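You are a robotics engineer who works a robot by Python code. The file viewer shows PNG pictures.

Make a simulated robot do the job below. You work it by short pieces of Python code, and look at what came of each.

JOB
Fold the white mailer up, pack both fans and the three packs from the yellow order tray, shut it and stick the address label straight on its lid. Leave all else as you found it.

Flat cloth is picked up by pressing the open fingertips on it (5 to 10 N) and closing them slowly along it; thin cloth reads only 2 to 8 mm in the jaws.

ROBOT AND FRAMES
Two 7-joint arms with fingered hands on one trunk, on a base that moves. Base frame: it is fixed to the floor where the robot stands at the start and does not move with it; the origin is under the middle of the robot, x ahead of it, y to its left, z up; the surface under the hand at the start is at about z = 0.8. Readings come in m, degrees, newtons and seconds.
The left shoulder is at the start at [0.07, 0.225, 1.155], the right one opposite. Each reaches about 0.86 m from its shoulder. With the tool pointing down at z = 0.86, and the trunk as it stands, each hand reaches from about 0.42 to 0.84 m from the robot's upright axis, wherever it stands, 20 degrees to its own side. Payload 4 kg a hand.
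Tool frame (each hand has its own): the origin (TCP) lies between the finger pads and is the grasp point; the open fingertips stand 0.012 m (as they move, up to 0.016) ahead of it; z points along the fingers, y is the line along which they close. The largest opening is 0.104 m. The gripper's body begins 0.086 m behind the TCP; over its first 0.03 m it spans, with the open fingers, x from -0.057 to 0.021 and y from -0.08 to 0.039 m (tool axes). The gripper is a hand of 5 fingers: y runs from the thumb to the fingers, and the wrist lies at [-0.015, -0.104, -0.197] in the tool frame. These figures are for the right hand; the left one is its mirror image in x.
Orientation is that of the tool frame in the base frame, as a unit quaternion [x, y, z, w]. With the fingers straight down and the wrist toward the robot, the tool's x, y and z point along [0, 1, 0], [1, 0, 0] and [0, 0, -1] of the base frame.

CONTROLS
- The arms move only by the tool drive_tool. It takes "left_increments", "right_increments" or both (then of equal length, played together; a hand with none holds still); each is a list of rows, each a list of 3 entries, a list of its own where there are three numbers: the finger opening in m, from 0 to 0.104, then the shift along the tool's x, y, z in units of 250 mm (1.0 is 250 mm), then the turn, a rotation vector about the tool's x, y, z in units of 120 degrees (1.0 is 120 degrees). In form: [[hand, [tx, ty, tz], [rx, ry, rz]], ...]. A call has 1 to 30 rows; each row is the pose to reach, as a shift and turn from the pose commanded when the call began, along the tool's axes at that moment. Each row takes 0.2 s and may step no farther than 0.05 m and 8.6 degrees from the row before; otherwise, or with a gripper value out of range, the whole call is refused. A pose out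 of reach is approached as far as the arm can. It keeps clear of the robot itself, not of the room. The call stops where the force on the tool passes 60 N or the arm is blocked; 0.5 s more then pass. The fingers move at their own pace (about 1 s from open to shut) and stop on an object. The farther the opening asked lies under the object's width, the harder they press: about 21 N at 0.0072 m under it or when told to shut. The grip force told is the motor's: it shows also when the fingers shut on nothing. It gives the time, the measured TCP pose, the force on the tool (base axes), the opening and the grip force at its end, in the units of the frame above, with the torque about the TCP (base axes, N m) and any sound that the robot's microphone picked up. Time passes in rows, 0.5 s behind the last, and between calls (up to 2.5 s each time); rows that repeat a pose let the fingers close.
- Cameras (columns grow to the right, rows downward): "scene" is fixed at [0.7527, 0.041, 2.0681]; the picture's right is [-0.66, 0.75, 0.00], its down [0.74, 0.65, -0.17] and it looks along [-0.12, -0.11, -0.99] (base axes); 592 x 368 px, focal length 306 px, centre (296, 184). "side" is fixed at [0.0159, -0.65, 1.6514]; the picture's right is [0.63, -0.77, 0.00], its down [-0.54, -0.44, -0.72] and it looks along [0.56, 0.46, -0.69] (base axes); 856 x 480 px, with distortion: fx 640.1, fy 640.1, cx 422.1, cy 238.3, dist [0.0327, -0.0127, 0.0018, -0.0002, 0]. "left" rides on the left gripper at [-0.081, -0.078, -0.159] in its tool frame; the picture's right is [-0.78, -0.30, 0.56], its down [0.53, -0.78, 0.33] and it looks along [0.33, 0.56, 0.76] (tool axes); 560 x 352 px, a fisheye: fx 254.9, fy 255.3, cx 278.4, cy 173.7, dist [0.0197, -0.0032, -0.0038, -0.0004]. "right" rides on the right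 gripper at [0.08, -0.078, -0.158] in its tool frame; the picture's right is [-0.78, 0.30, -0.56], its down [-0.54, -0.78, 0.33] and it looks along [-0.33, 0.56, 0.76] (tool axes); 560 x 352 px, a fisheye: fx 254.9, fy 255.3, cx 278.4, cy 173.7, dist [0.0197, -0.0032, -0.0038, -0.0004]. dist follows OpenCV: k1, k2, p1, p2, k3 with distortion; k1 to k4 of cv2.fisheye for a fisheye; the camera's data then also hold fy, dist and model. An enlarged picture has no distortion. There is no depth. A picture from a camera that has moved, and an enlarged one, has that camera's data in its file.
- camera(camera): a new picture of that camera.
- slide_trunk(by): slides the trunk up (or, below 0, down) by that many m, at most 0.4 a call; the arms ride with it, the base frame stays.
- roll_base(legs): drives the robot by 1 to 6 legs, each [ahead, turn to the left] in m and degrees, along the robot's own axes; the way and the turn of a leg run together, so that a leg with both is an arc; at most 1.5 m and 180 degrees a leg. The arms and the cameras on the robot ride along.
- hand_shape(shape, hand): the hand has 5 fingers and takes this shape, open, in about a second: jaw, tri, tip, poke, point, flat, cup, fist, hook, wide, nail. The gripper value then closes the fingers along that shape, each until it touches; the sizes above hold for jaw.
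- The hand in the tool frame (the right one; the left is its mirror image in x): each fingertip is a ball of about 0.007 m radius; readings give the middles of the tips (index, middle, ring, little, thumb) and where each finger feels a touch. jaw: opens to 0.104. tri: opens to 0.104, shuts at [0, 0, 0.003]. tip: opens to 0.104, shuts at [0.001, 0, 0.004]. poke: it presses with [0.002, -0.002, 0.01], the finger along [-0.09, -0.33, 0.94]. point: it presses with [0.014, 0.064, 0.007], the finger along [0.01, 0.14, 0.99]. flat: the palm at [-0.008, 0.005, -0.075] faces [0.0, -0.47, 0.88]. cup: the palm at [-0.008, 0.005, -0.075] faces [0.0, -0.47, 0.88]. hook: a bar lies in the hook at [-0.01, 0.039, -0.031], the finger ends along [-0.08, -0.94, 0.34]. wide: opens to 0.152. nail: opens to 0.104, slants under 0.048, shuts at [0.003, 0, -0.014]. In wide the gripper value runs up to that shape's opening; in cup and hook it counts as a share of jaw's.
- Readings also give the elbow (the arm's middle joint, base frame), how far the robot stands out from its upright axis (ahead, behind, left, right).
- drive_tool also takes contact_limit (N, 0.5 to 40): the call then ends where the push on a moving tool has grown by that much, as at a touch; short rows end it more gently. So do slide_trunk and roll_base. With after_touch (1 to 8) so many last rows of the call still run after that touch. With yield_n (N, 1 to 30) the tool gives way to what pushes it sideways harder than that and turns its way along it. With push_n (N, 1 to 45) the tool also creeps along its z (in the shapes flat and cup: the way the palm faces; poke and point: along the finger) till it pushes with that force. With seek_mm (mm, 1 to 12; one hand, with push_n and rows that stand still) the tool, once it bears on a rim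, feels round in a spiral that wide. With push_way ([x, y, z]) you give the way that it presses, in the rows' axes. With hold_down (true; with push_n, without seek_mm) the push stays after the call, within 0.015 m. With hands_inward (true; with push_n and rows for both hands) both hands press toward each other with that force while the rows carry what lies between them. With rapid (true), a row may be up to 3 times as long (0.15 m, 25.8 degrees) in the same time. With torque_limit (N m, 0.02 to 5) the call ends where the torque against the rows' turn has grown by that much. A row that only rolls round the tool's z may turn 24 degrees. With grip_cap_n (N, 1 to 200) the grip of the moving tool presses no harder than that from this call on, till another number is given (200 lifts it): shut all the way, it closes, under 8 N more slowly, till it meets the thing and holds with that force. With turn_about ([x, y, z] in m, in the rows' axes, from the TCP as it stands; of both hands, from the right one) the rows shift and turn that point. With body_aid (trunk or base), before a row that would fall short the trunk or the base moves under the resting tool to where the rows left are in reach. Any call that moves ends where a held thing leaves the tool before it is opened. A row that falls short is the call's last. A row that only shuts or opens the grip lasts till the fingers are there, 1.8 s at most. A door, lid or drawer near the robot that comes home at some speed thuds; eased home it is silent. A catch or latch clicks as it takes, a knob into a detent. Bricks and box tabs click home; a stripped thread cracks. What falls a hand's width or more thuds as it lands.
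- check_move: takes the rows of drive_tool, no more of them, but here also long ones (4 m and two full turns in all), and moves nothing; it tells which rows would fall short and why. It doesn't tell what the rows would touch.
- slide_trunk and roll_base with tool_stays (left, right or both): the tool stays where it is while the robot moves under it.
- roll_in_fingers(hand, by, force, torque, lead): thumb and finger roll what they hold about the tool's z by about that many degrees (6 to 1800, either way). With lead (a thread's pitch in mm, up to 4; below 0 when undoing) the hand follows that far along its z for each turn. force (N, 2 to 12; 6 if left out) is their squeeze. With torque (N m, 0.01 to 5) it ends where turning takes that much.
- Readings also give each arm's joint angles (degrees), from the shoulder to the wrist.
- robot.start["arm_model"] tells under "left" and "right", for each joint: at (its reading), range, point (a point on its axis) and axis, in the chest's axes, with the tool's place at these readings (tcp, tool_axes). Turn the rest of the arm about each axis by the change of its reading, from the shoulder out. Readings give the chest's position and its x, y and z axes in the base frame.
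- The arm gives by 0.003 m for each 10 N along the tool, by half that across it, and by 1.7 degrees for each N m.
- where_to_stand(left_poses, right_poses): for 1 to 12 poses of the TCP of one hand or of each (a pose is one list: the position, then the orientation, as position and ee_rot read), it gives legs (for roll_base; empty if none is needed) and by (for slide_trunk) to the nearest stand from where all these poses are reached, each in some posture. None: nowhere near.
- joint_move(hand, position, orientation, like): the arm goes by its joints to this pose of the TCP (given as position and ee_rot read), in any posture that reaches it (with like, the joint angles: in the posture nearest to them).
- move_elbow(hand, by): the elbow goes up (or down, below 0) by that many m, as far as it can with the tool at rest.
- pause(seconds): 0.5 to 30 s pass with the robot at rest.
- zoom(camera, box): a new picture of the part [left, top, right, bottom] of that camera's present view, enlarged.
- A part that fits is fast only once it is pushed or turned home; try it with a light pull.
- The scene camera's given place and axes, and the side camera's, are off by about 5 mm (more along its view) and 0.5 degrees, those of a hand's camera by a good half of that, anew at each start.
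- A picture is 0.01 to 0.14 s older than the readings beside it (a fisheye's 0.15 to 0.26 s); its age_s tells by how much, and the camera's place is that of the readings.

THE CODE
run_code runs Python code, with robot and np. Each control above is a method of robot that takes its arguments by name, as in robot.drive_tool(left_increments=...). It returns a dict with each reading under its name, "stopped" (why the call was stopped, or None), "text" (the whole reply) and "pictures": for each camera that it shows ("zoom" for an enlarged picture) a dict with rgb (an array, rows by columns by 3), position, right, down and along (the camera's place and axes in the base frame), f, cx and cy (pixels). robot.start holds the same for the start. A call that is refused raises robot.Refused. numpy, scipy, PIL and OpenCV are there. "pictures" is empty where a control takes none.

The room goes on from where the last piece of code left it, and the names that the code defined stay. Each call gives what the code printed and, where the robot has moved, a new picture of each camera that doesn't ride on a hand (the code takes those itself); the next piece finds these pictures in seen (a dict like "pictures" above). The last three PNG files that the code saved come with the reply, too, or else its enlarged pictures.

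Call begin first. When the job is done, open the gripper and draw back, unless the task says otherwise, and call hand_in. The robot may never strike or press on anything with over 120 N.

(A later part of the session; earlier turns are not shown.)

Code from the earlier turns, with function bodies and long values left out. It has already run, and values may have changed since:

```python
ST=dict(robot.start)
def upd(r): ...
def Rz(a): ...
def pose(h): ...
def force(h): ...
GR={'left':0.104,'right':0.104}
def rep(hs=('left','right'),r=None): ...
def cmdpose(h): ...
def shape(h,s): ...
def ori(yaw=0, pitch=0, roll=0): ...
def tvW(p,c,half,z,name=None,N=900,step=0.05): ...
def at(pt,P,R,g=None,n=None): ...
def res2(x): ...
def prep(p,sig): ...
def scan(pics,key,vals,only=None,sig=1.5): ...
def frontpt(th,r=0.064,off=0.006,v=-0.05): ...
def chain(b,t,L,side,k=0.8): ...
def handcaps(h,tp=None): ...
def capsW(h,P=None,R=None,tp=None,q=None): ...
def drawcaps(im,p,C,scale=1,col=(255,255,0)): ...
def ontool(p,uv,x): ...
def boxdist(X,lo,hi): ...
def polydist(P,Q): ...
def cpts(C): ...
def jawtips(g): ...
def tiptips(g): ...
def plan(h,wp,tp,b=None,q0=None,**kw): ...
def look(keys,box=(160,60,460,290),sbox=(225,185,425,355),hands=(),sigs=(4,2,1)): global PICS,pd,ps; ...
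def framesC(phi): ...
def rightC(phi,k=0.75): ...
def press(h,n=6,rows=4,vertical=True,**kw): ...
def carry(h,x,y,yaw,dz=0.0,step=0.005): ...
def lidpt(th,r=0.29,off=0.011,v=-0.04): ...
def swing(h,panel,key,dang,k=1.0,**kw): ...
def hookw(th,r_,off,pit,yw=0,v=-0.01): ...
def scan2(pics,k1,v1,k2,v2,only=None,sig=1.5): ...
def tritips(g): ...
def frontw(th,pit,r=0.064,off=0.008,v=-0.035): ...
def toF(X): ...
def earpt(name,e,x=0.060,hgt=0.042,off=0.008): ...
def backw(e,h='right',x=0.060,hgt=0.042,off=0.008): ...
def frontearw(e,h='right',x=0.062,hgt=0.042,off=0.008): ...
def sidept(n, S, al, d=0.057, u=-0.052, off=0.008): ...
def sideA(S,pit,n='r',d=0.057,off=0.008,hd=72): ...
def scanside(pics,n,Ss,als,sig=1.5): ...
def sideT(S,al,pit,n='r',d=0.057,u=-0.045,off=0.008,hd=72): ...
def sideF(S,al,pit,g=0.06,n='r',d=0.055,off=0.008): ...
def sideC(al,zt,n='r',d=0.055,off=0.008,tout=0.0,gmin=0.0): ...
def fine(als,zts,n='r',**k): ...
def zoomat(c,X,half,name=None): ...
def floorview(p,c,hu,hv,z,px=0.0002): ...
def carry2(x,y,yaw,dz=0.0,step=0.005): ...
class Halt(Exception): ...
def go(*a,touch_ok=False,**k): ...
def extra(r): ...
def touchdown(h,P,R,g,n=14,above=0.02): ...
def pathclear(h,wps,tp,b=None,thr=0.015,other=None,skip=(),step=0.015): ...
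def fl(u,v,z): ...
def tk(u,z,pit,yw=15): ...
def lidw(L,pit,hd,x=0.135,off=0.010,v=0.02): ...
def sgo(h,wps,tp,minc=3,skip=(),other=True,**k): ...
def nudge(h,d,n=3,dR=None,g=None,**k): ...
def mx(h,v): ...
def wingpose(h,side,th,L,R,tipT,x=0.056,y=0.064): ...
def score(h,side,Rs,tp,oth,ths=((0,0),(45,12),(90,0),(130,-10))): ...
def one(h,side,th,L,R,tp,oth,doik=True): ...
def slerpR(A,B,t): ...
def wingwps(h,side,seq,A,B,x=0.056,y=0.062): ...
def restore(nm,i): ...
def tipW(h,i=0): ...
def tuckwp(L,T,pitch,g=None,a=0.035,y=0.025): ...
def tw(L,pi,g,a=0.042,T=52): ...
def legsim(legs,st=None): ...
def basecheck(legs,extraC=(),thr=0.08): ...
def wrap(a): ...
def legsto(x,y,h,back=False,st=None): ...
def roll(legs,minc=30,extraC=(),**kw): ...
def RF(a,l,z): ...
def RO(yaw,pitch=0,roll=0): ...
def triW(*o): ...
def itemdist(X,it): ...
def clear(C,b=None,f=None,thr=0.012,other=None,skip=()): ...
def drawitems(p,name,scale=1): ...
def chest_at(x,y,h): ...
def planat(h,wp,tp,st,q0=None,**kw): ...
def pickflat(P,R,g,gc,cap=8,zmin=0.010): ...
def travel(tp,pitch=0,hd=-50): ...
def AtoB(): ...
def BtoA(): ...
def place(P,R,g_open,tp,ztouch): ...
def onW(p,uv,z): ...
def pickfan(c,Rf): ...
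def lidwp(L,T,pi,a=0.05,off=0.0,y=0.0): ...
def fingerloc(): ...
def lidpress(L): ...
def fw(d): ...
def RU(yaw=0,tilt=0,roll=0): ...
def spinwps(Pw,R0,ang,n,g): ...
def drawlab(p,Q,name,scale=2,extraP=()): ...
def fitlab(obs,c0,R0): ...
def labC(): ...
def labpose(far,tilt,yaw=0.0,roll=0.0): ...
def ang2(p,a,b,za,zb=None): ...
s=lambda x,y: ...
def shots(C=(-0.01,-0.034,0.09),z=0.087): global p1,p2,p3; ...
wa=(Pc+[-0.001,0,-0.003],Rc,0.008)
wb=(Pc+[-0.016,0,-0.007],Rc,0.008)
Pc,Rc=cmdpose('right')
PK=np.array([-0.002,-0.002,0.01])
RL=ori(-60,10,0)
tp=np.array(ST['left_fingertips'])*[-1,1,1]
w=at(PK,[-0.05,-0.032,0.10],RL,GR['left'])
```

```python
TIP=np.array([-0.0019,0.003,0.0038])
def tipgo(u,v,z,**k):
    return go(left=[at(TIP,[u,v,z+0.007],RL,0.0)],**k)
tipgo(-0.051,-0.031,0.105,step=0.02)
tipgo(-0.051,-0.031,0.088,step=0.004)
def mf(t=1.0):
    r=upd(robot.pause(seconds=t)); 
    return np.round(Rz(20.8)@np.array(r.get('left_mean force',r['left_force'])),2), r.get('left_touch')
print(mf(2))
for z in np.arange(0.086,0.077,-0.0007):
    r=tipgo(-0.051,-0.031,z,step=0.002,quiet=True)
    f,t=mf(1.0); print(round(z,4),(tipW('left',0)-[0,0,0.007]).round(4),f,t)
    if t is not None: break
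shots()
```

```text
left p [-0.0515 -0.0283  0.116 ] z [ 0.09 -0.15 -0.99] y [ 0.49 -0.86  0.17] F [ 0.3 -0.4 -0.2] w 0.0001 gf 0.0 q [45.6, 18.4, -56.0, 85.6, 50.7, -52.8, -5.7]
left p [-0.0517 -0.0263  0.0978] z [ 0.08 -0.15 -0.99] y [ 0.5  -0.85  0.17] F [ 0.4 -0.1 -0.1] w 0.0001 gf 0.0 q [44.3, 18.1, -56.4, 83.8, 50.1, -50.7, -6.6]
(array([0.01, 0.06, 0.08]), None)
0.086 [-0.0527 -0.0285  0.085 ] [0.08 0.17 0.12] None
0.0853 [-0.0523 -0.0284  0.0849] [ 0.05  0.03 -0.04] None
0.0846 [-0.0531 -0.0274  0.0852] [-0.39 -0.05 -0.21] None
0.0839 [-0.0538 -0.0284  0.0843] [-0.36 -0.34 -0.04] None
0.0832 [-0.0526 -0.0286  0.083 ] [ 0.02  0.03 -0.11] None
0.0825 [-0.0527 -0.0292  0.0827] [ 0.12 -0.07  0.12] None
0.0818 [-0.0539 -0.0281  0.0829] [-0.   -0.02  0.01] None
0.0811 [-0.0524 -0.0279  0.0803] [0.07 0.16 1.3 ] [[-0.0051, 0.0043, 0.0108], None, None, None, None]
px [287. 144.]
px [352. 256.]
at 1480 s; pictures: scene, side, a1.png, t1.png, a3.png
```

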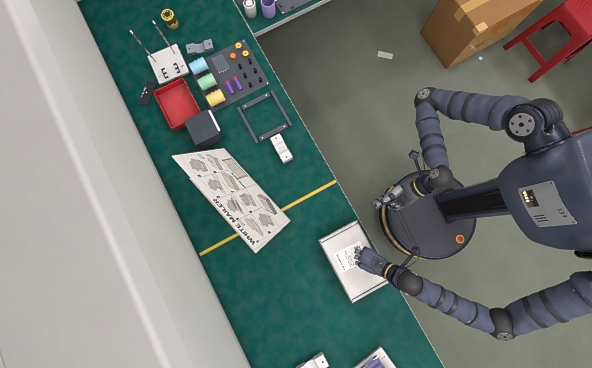

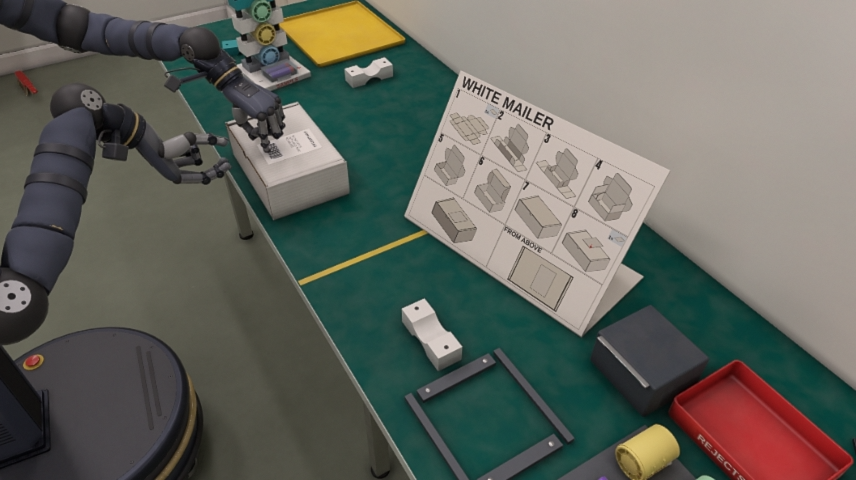

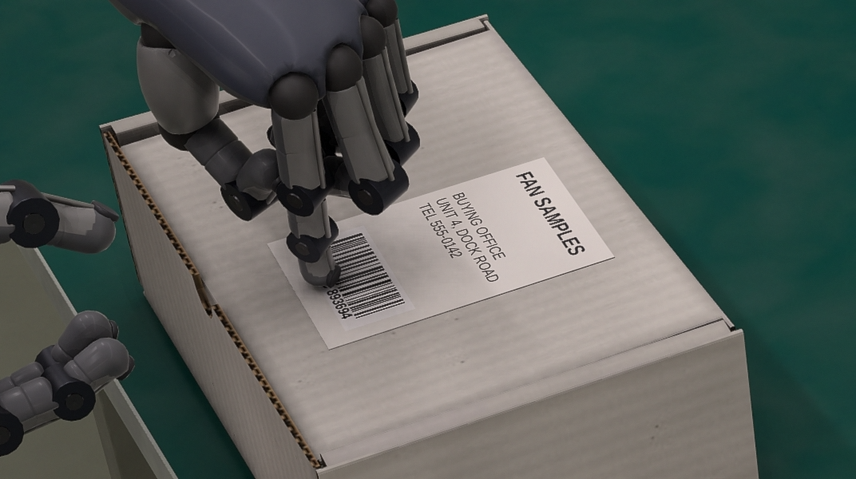

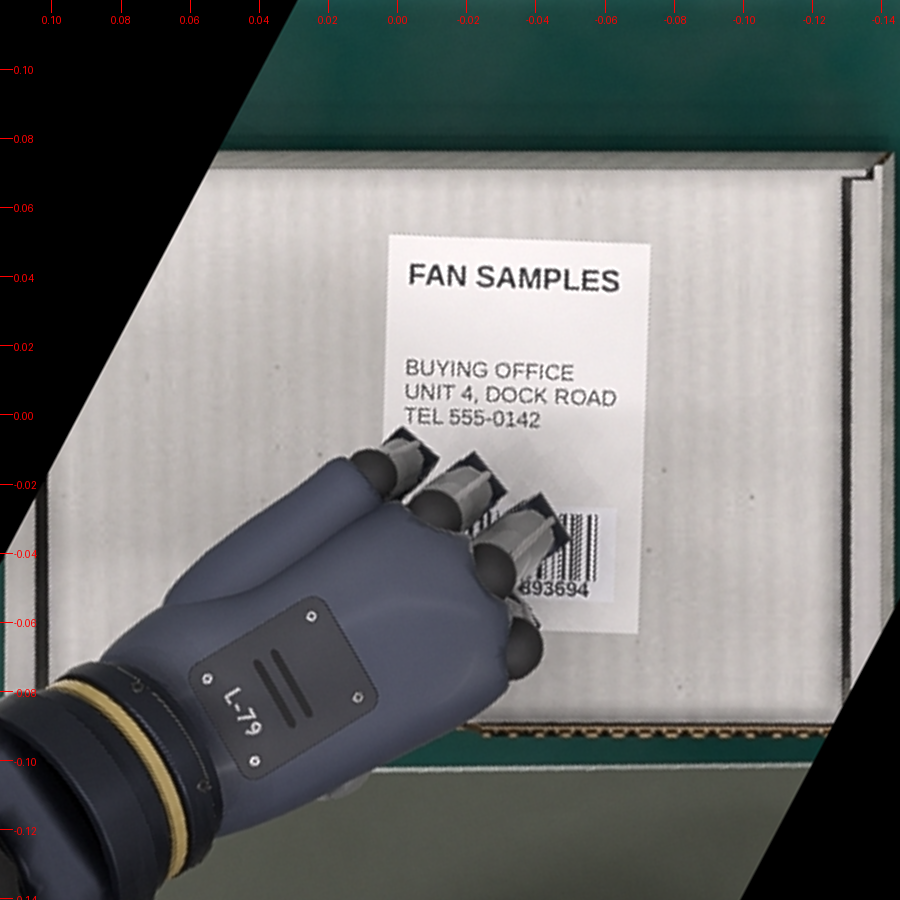

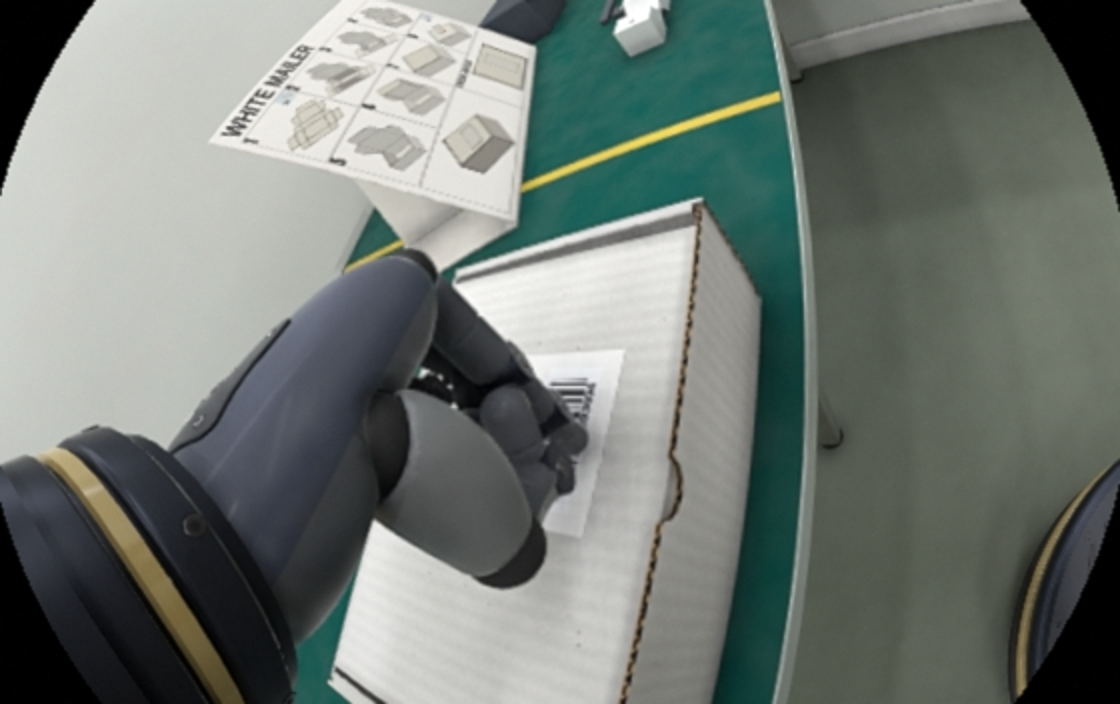

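```python
tipgo(-0.0525,-0.034,0.0811,step=0.0007)
print(mf(1.0),(tipW('left',0)-[0,0,0.007]).round(4))
shots()
```

```text
> left_touch: [[-0.005, 0.0054, 0.0122], -, -, -, -]
left p [-0.0518 -0.0289  0.0901] z [ 0.09 -0.15 -0.98] y [ 0.49 -0.85  0.18] F [-0.8 -0.2  0.1] w 0.0001 gf 0.1 q [43.7, 17.5, -56.6, 83.2, 49.3, -49.7, -6.7]
(array([0.01, 0.09, 0.02]), None) [-0.0537 -0.0305  0.0797]
px [287. 144.]
px [352. 256.]
at 1483 s; pictures: scene, side, a1.png, t1.png, a3.png
```

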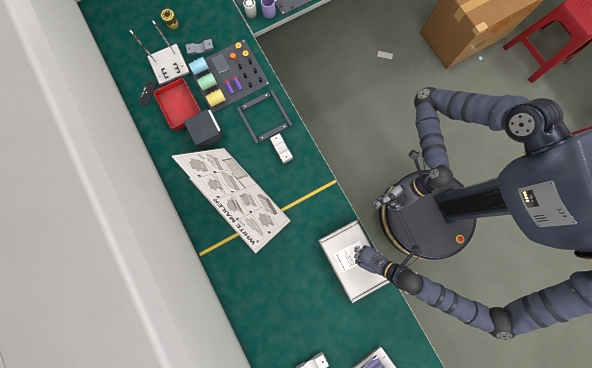

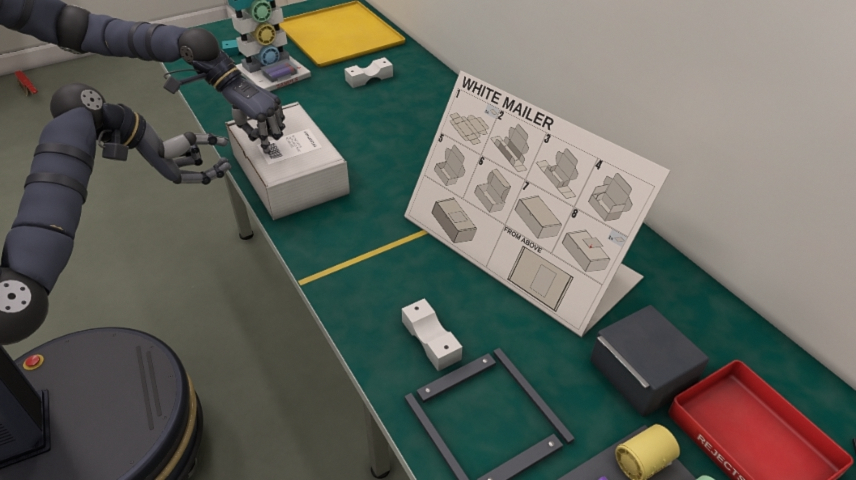

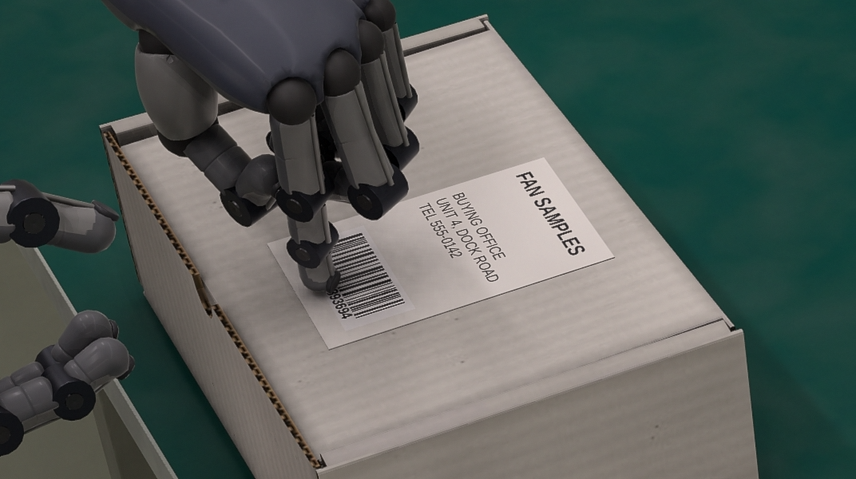

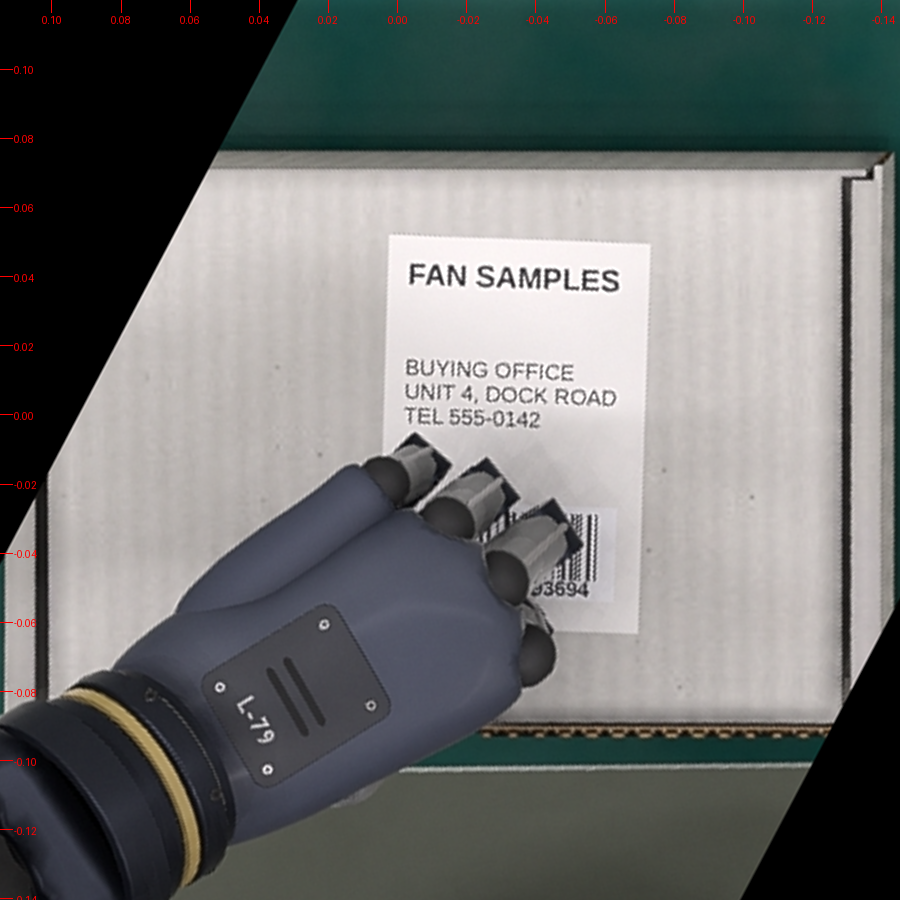

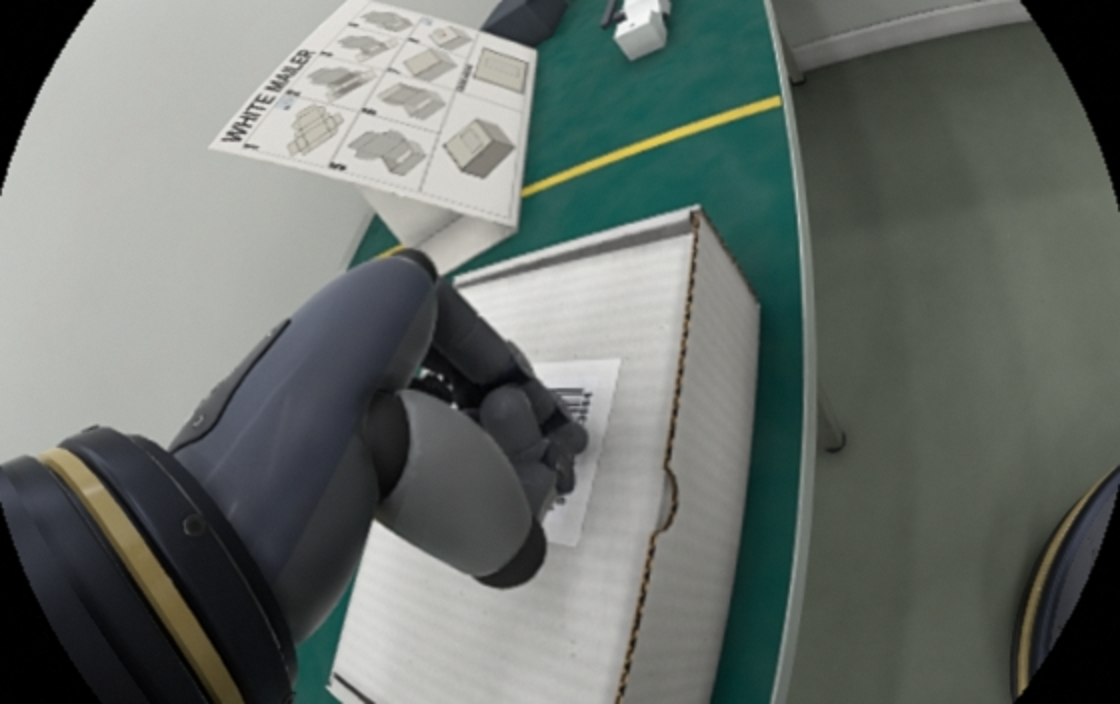

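```python
tipgo(-0.0525,-0.034,0.0803,step=0.0007,quiet=True); print(mf(1.0))
Rt=pose('left')[1]; way=[float(x) for x in Rt.T@np.array([0,0,-1.])]
d=Rt.T@np.array([-0.001,-0.004,0])
rows=[[0.0,[0,0,0],[0,0,0]]]*3+[[0.0,[float(x) for x in d*k/8/0.25],[0,0,0]] for k in range(1,9)]
r=upd(robot.drive_tool(left_increments=rows,push_n=2,push_way=way)); print(extra(r),r['stopped']); rep('left')
print(mf(1.0),(tipW('left',0)-[0,0,0.007]).round(4))
shots()
```

```text
(array([ 0.15, -0.2 , -0.42]), None)
left_touch: [[-0.0041, 0.009, 0.0121], -, -, -, -] None
left p [-0.0553 -0.0343  0.0912] z [ 0.09 -0.15 -0.99] y [ 0.5  -0.85  0.17] F [-0.4  0.   2.7] w 0.0001 gf 0.1 q [43.8, 16.9, -56.7, 83.1, 48.8, -50.1, -6.1]
(array([ 0.43, -0.54,  1.88]), [[-0.0052, 0.0032, 0.0107], None, None, None, None]) [-0.0553 -0.0361  0.0801]
px [287. 144.]
px [352. 256.]
at 1489 s; pictures: scene, side, a1.png, t1.png, a3.png
```

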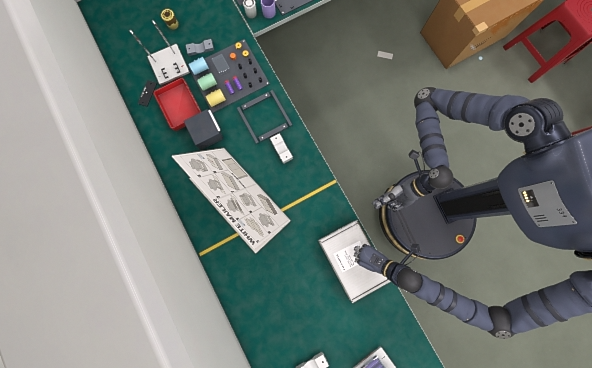

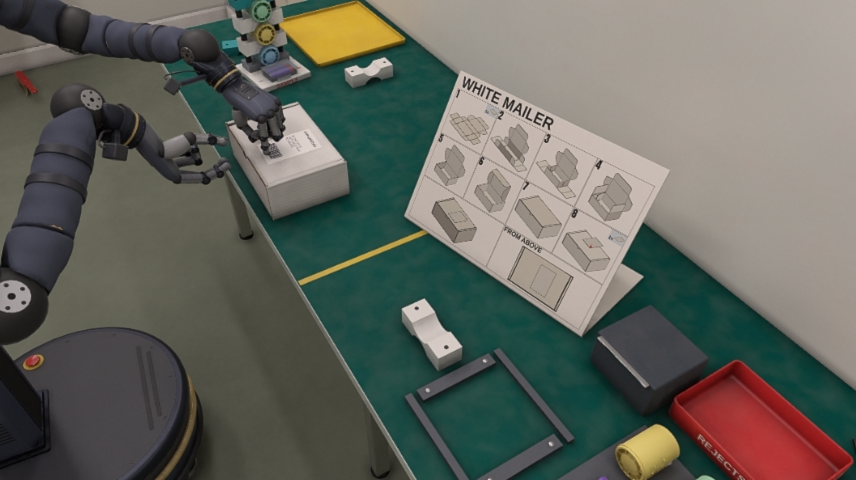

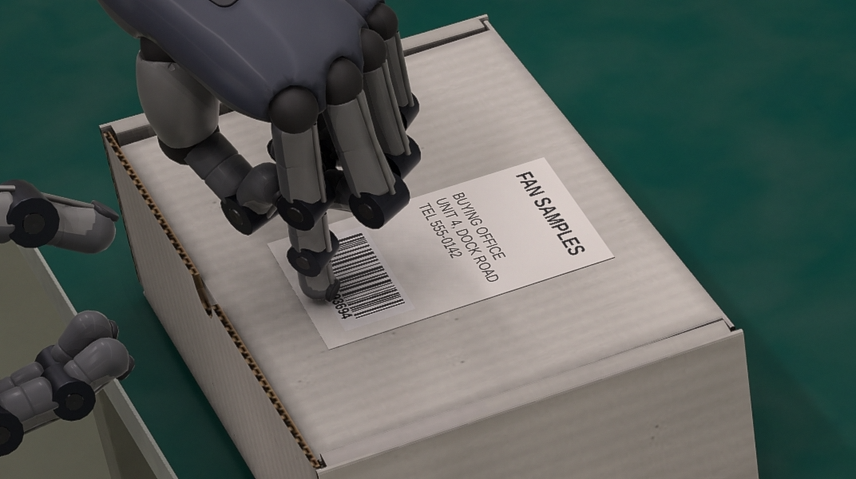

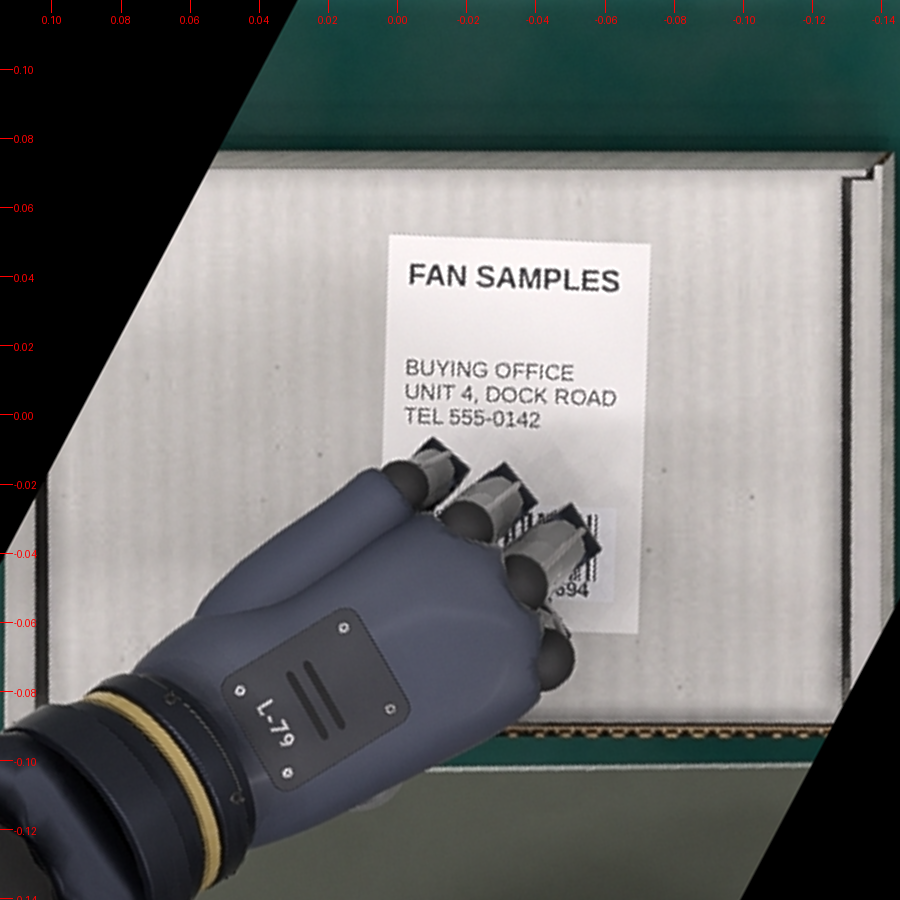

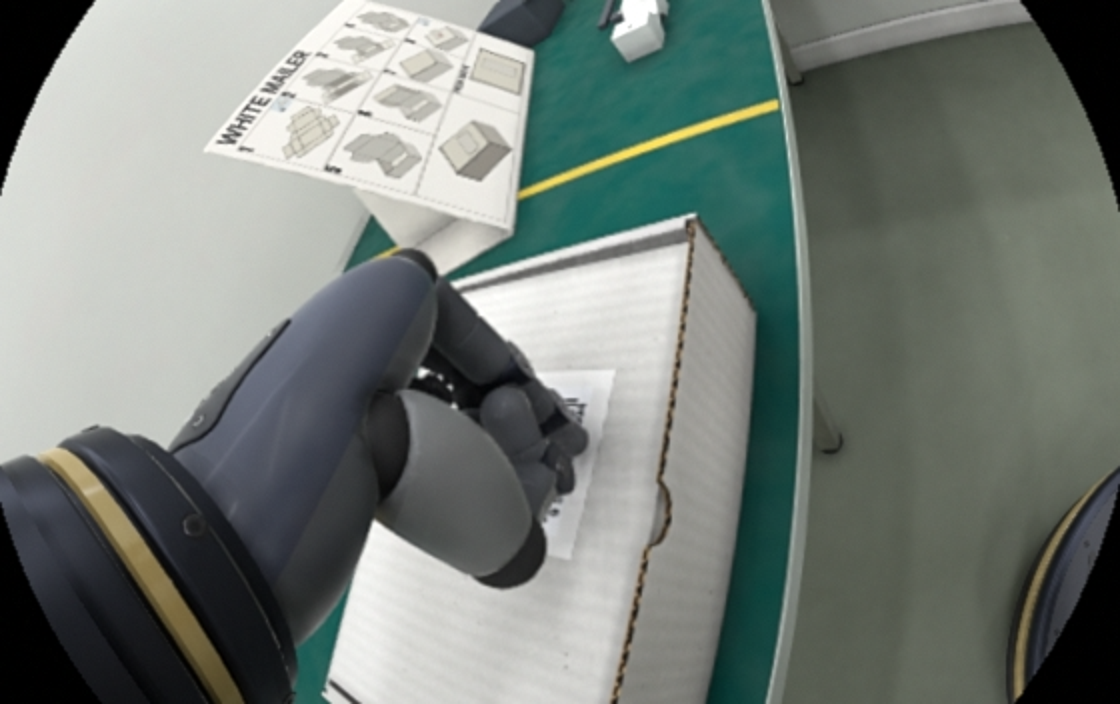

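```python
Rt=pose('left')[1]; way=[float(x) for x in Rt.T@np.array([0,0,-1.])]
d=Rt.T@np.array([0.0,-0.003,0])
rows=[[0.0,[0,0,0],[0,0,0]]]*4+[[0.0,[float(x) for x in d*k/6/0.25],[0,0,0]] for k in range(1,7)]
r=upd(robot.drive_tool(left_increments=rows,push_n=2.5,push_way=way)); print(extra(r),r['stopped']); rep('left'); print(force('left'), r['left_force'])
r=upd(robot.pause(seconds=1)); print(r['left_force'],r.get('left_mean force'),force('left'),(tipW('left',0)-[0,0,0.007]).round(4))
shots()
```

```text
left_touch: [[-0.004, 0.0064, 0.0106], -, -, -, -] None
left p [-0.0548 -0.0376  0.0898] z [ 0.09 -0.15 -0.99] y [ 0.5  -0.85  0.17] F [-0.1  0.8  4. ] w 0.0001 gf 0.1 q [43.8, 16.5, -56.8, 82.7, 48.5, -50.1, -5.9]
[-0.0971  0.8189  4.    ] [0.2, 0.8, 4.0]
[0.6, -1.3, 2.5] [-0.74, 0.59, 3.37] [ 1.0225 -1.0022  2.5   ] [-0.0539 -0.0416  0.0816]
px [287. 144.]
px [352. 256.]
at 1492 s; pictures: scene, side, a1.png, t1.png, a3.png
```

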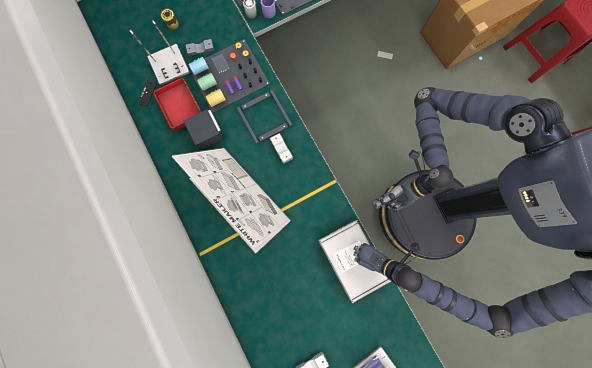

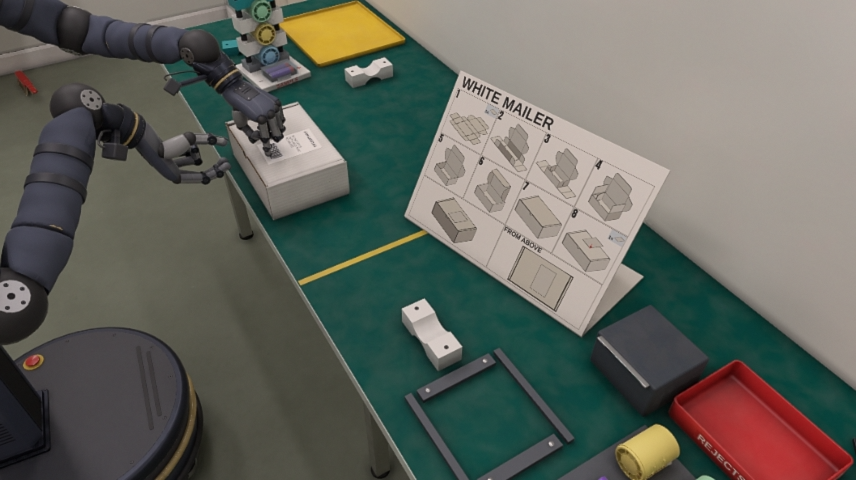

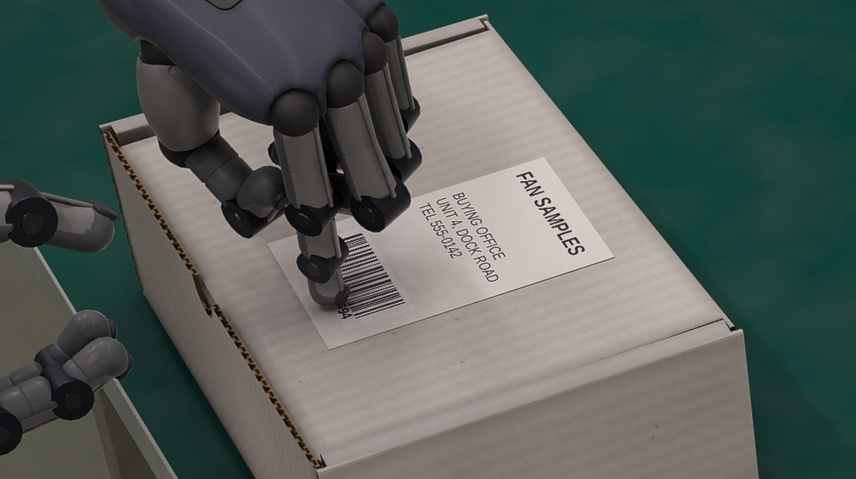

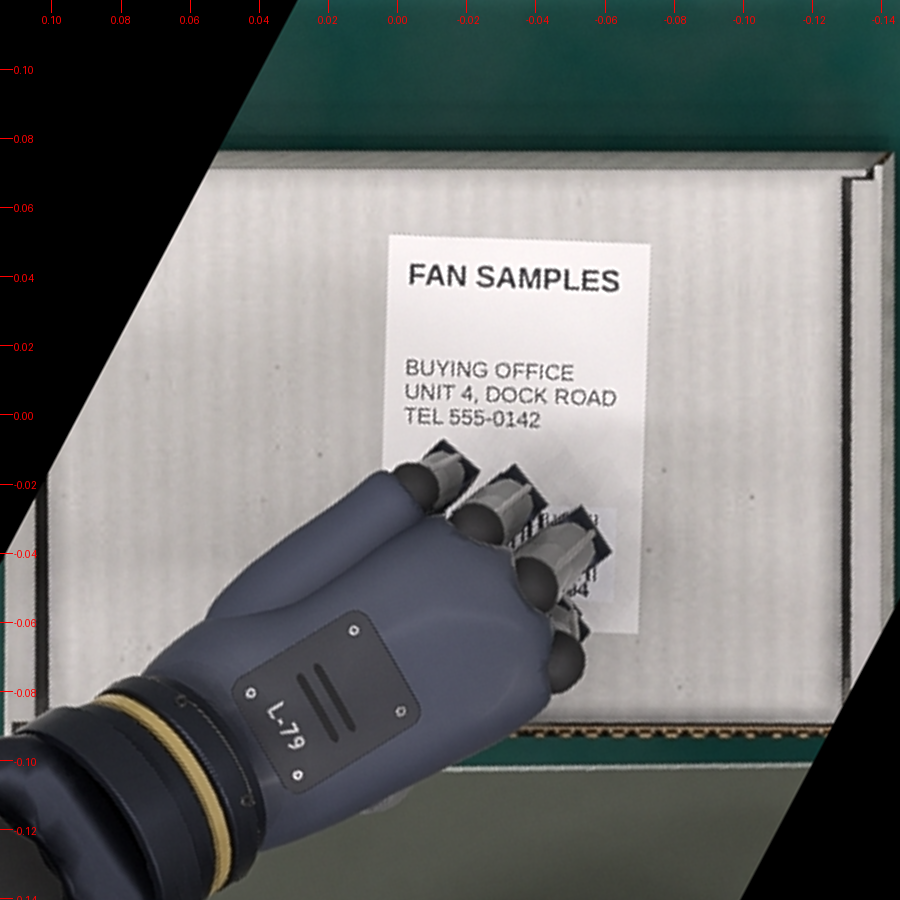

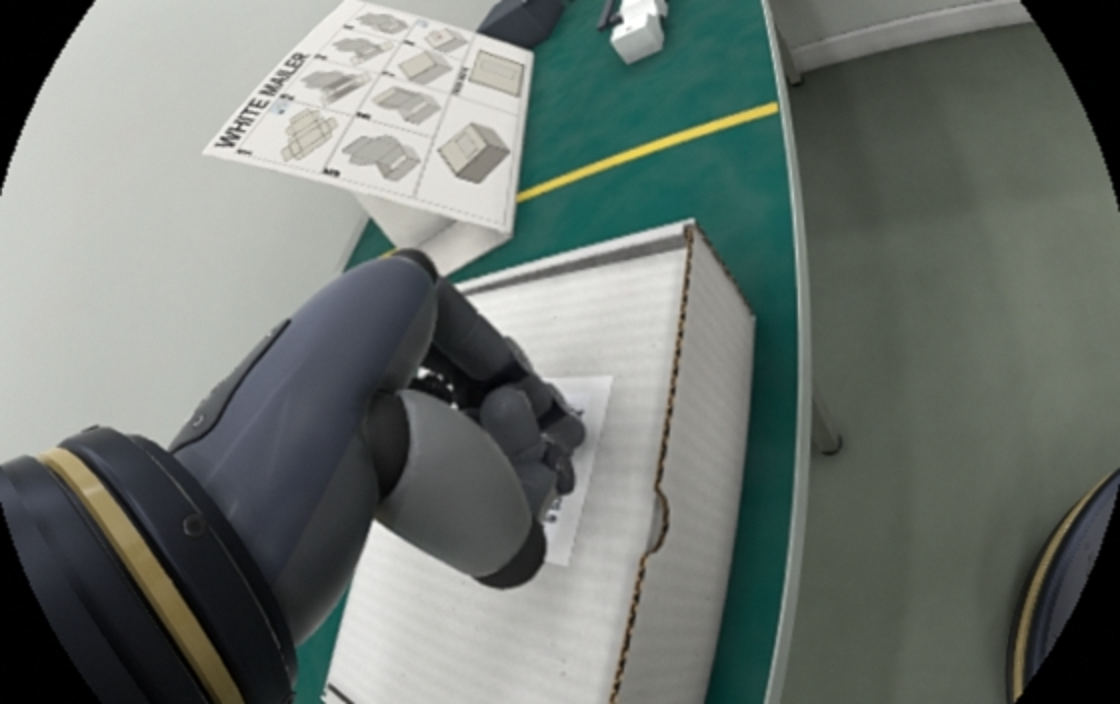

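```python
Pc,Rc=cmdpose('left')
go(left=[(Pc+[0,0,0.05],Rc,0.0)],step=0.015)
shape('left','point'); print(np.round(ST['left_fingertips'],4))
TIP=np.array(ST['left_fingertips'][0]); tp=np.array(ST['left_fingertips'])*[-1,1,1]
for pit in (15,25,32):
    RL=ori(-60,pit,0)
    plan('left',at(TIP,[-0.051,-0.028,0.082+0.007],RL,0.0),tp,thr=0.04,other=capsW('right'))
```

```text
left p [-0.0534 -0.038   0.1391] z [ 0.09 -0.15 -0.99] y [ 0.5  -0.85  0.17] F [ 0.5 -0.1  0.3] w 0.0001 gf 0.0 q [47.2, 17.1, -55.2, 87.5, 49.3, -56.2, -2.6]
[[-0.0144  0.0626  0.0016]
 [ 0.0091 -0.0086 -0.0525]
 [ 0.0249 -0.009  -0.0586]
 [ 0.0382 -0.0095 -0.0601]
 [-0.0176  0.0325 -0.0289]]
left [-0.069  0.032  0.074] q [ 36.  28. -54.  91.  55. -42. -13.]  {'f0-L': -1, 'f1-L': 15, 'th-F': 17, 'th-L': 17, 'f2-L': 20, 'th-T': 22, 'f1-F': 25, 'f3-L': 26, 'f1-T': 26, 'f0-T': 33, 'f0-F': 35, 'f2-F': 37, 'f2-T': 38}
left [-0.067  0.029  0.064] q [ 32.  30. -54.  89.  64. -27. -24.]  {'f0-L': -1, 'f1-L': 1, 'th-F': 4, 'f2-L': 6, 'th-L': 6, 'th-T': 9, 'f3-L': 13, 'f1-T': 17, 'f1-F': 18, 'f2-T': 28, 'f2-F': 29, 'th-Al': 31, 'th-Il': 31, 'f3-Al': 32, 'f3-Il': 32, 'f0-T': 33, 'f3-wl': 34, 'f0-F': 35, 'f2-wl': 35, 'th-wl': 35, 'f2-Il': 35, 'th-eFl': 37, 'th-Sl': 37, 'f2-Al': 37, 'f3-Sl': 38}
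left [-0.065  0.026  0.057] q [ 25.  27. -46.  86.  78. -25. -45.]  {'th-F': -8, 'f1-L': -8, 'f2-L': -4, 'th-L': -4, 'th-T': -2, 'f0-L': -1, 'f3-L': 4, 'f1-T': 14, 'f1-F': 15, 'th-Al': 20, 'th-Il': 20, 'f3-Al': 23, 'f3-Il': 23, 'f2-T': 24, 'f3-wl': 24, 'th-wl': 25, 'th-Sl': 25, 'th-eFl': 26, 'f2-F': 27, 'f2-Il': 28, 'f2-wl': 29, 'f3-Sl': 30, 'f2-Al': 30, 'f3-eFl': 31, 'f0-T': 33, 'f0-F': 35, 'f2-eFl': 36, 'f1-wl': 36, 'f2-Sl': 36, 'palm-Al': 37, 'f1-Il': 37, 'f3-F': 38, 'f3-T': 38, 'f1-Al': 39}
at 1495 s; pictures: scene, side
```

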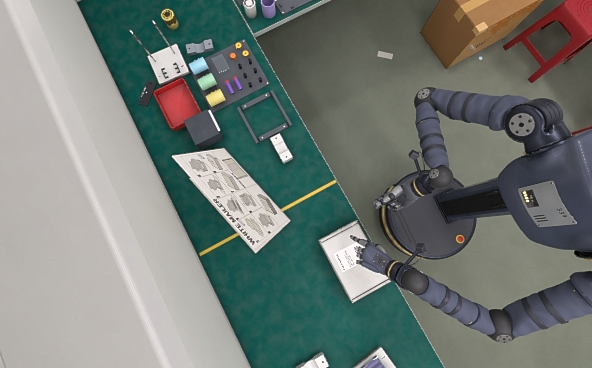

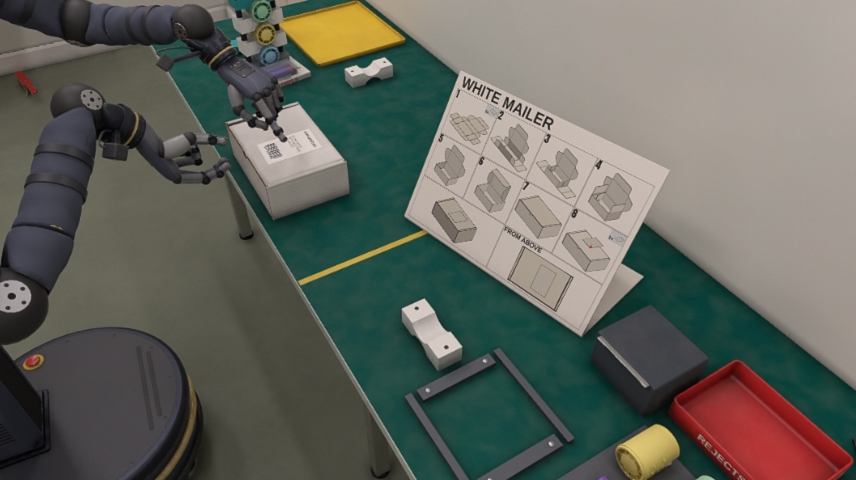

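```python
RL=ori(-60,15,0)
tipgo(-0.051,-0.034,0.11,step=0.015); tipgo(-0.051,-0.034,0.088,step=0.004)
for z in np.arange(0.085,0.076,-0.0008):
    r=tipgo(-0.051,-0.034,z,step=0.002,quiet=True)
    f,t=mf(0.7); print(round(z,4),(tipW('left',0)-[0,0,0.007]).round(4),f,t)
    if t is not None and f[2]>1.0: break
shots()
```

```text
left p [-0.069   0.0248  0.1038] z [ 0.12 -0.23 -0.97] y [ 0.48 -0.84  0.26] F [ 0.8 -0.4 -0.1] w 0.0001 gf 0.0 q [38.0, 28.4, -52.7, 94.2, 54.5, -45.8, -10.1]
left p [-0.0692  0.0268  0.0798] z [ 0.14 -0.22 -0.97] y [ 0.48 -0.84  0.26] F [0.6 0.  0.9] w 0.0001 gf 0.1 q [36.4, 27.9, -53.5, 91.8, 53.9, -42.8, -12.3]
0.085 [-0.0523 -0.0305  0.0837] [ 0.27 -0.13  0.19] None
0.0842 [-0.0508 -0.0311  0.0815] [-0.17 -0.08  0.19] None
0.0834 [-0.0512 -0.0319  0.0806] [ 0.03 -0.16  0.03] None
0.0826 [-0.0494 -0.0306  0.0802] [ 0.15 -0.19  0.18] None
0.0818 [-0.0534 -0.0313  0.0803] [0.04 0.15 0.36] None
0.081 [-0.0512 -0.0339  0.0836] [ 0.25 -0.09  0.22] None
0.0802 [-0.0502 -0.0336  0.0824] [-0.11  0.2   0.05] None
0.0794 [-0.0517 -0.0342  0.0801] [-0.07 -0.38  0.39] [[-0.0128, 0.0613, 0.0063], None, None, None, None]
0.0786 [-0.0494 -0.0343  0.0804] [-0.64  0.06  0.7 ] [[-0.0141, 0.0603, 0.0069], None, None, None, None]
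0.0778 [-0.05   -0.0339  0.0787] [ 0.44 -0.34  0.58] [[-0.0135, 0.0607, 0.0051], None, None, None, None]
0.077 [-0.051  -0.0331  0.0792] [ 0.   -0.18  0.82] [[-0.0142, 0.0606, 0.0062], None, None, None, None]
0.0762 [-0.051  -0.0335  0.0804] [0.16 0.12 1.48] [[-0.0146, 0.0609, 0.0045], None, None, None, None]
px [287. 144.]
px [352. 256.]
at 1514 s; pictures: scene, side, a1.png, t1.png, a3.png
```

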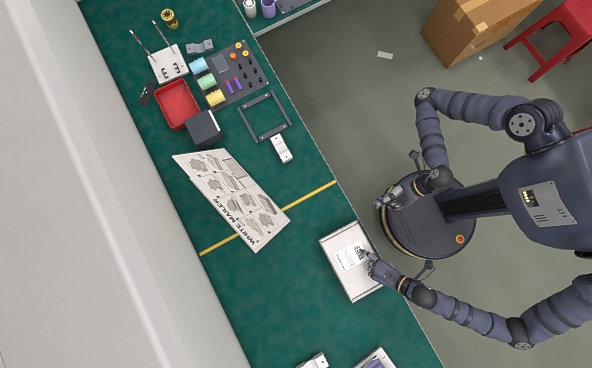

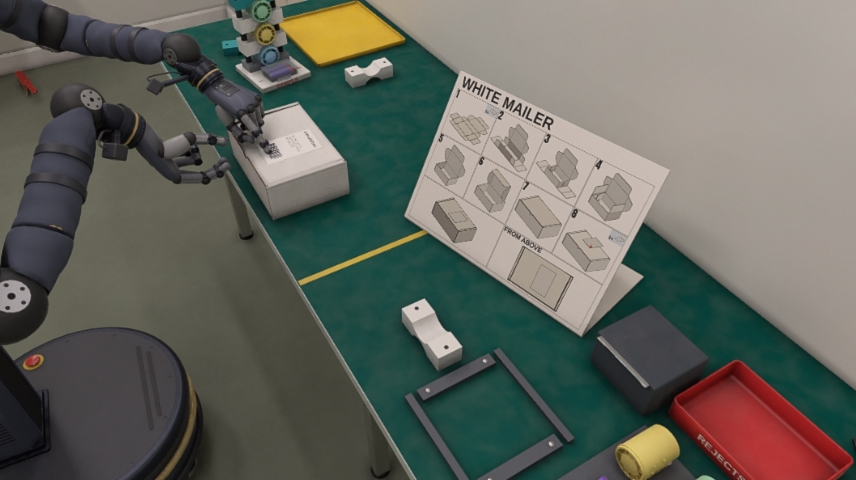

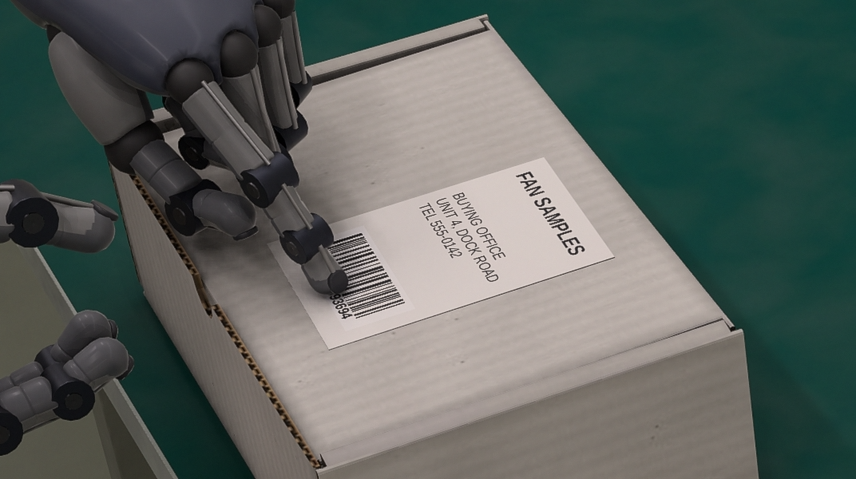

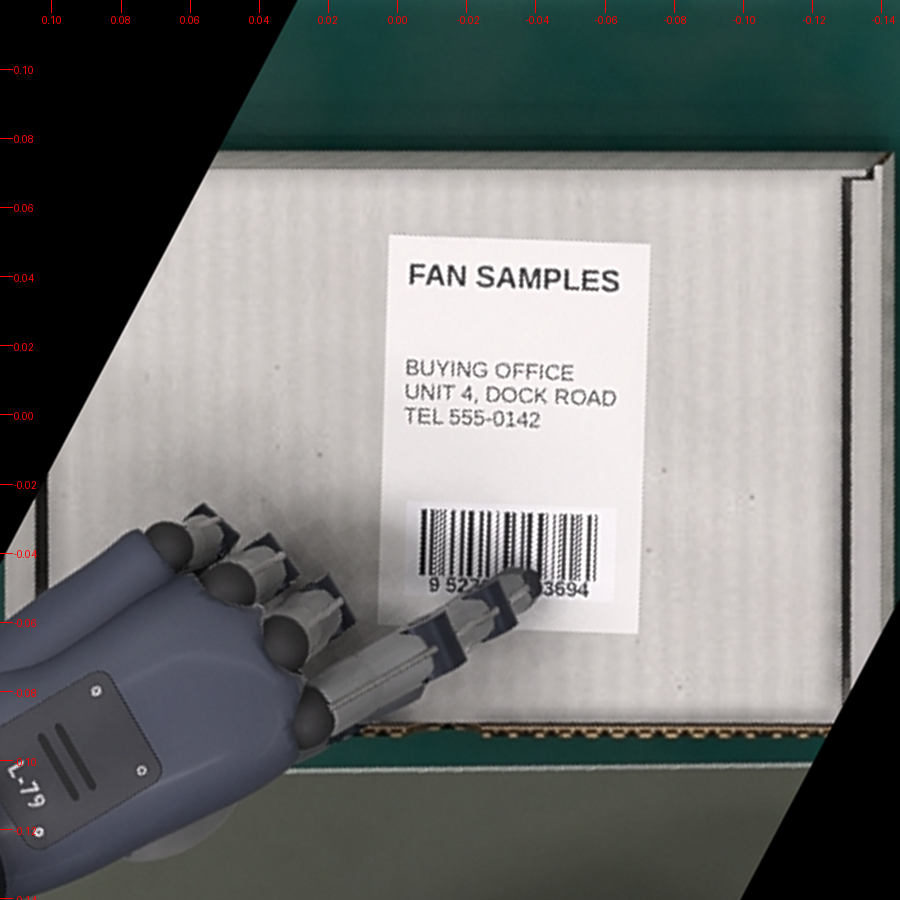

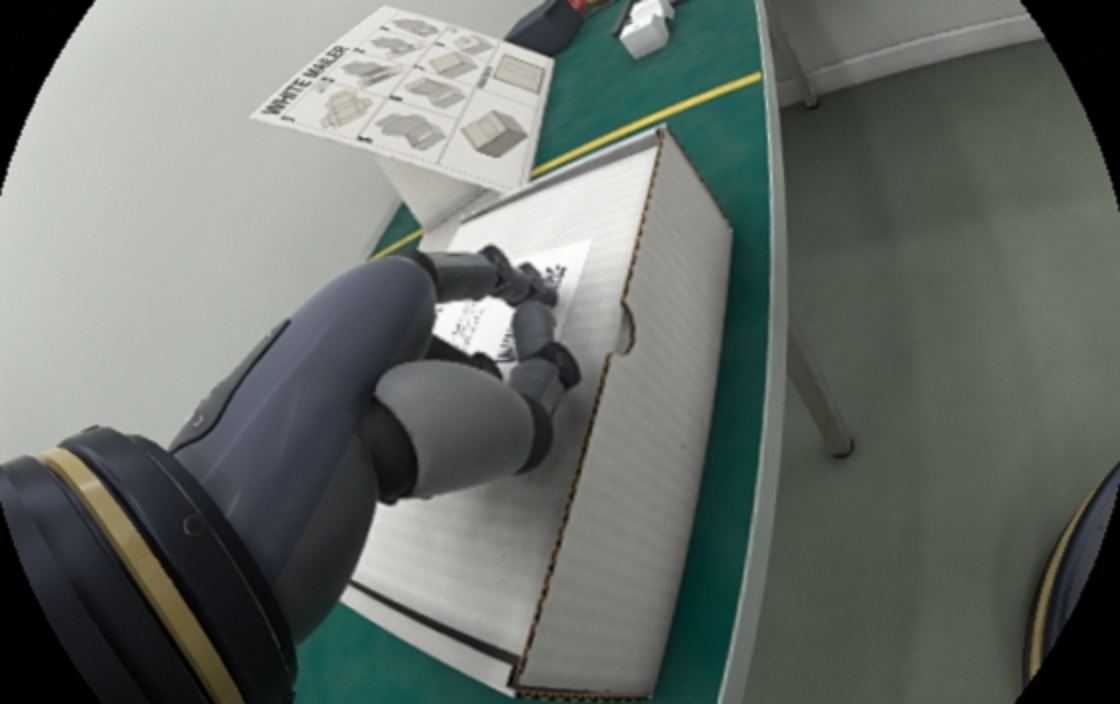

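```python
for dv in (0.0015,0.003):
    tipgo(-0.051-dv*0.4,-0.034-dv,0.0762,step=0.0007,quiet=True)
    print(dv,mf(1.5),(tipW('left',0)-[0,0,0.007]).round(4))
p1=zoomat('side',np.array([-0.01,-0.034,0.09]),45,'a1.png'); p2=zoomat('scene',np.array([-0.01,-0.034,0.09]),32); tvW(p2,(-0.01,-0.015),0.13,0.087,'t1.png',step=0.02)
```

```text
0.0015 (array([0.15, 1.76, 3.2 ]), [[-0.0143, 0.0602, 0.0039], None, None, None, None]) [-0.0522 -0.035   0.0774]
0.003 (array([0.16, 0.26, 1.85]), [[-0.0132, 0.0625, 0.0046], None, None, None, None]) [-0.0509 -0.038   0.0786]
px [287. 144.]
px [352. 256.]
at 1519 s; pictures: scene, side, a1.png, t1.png
```

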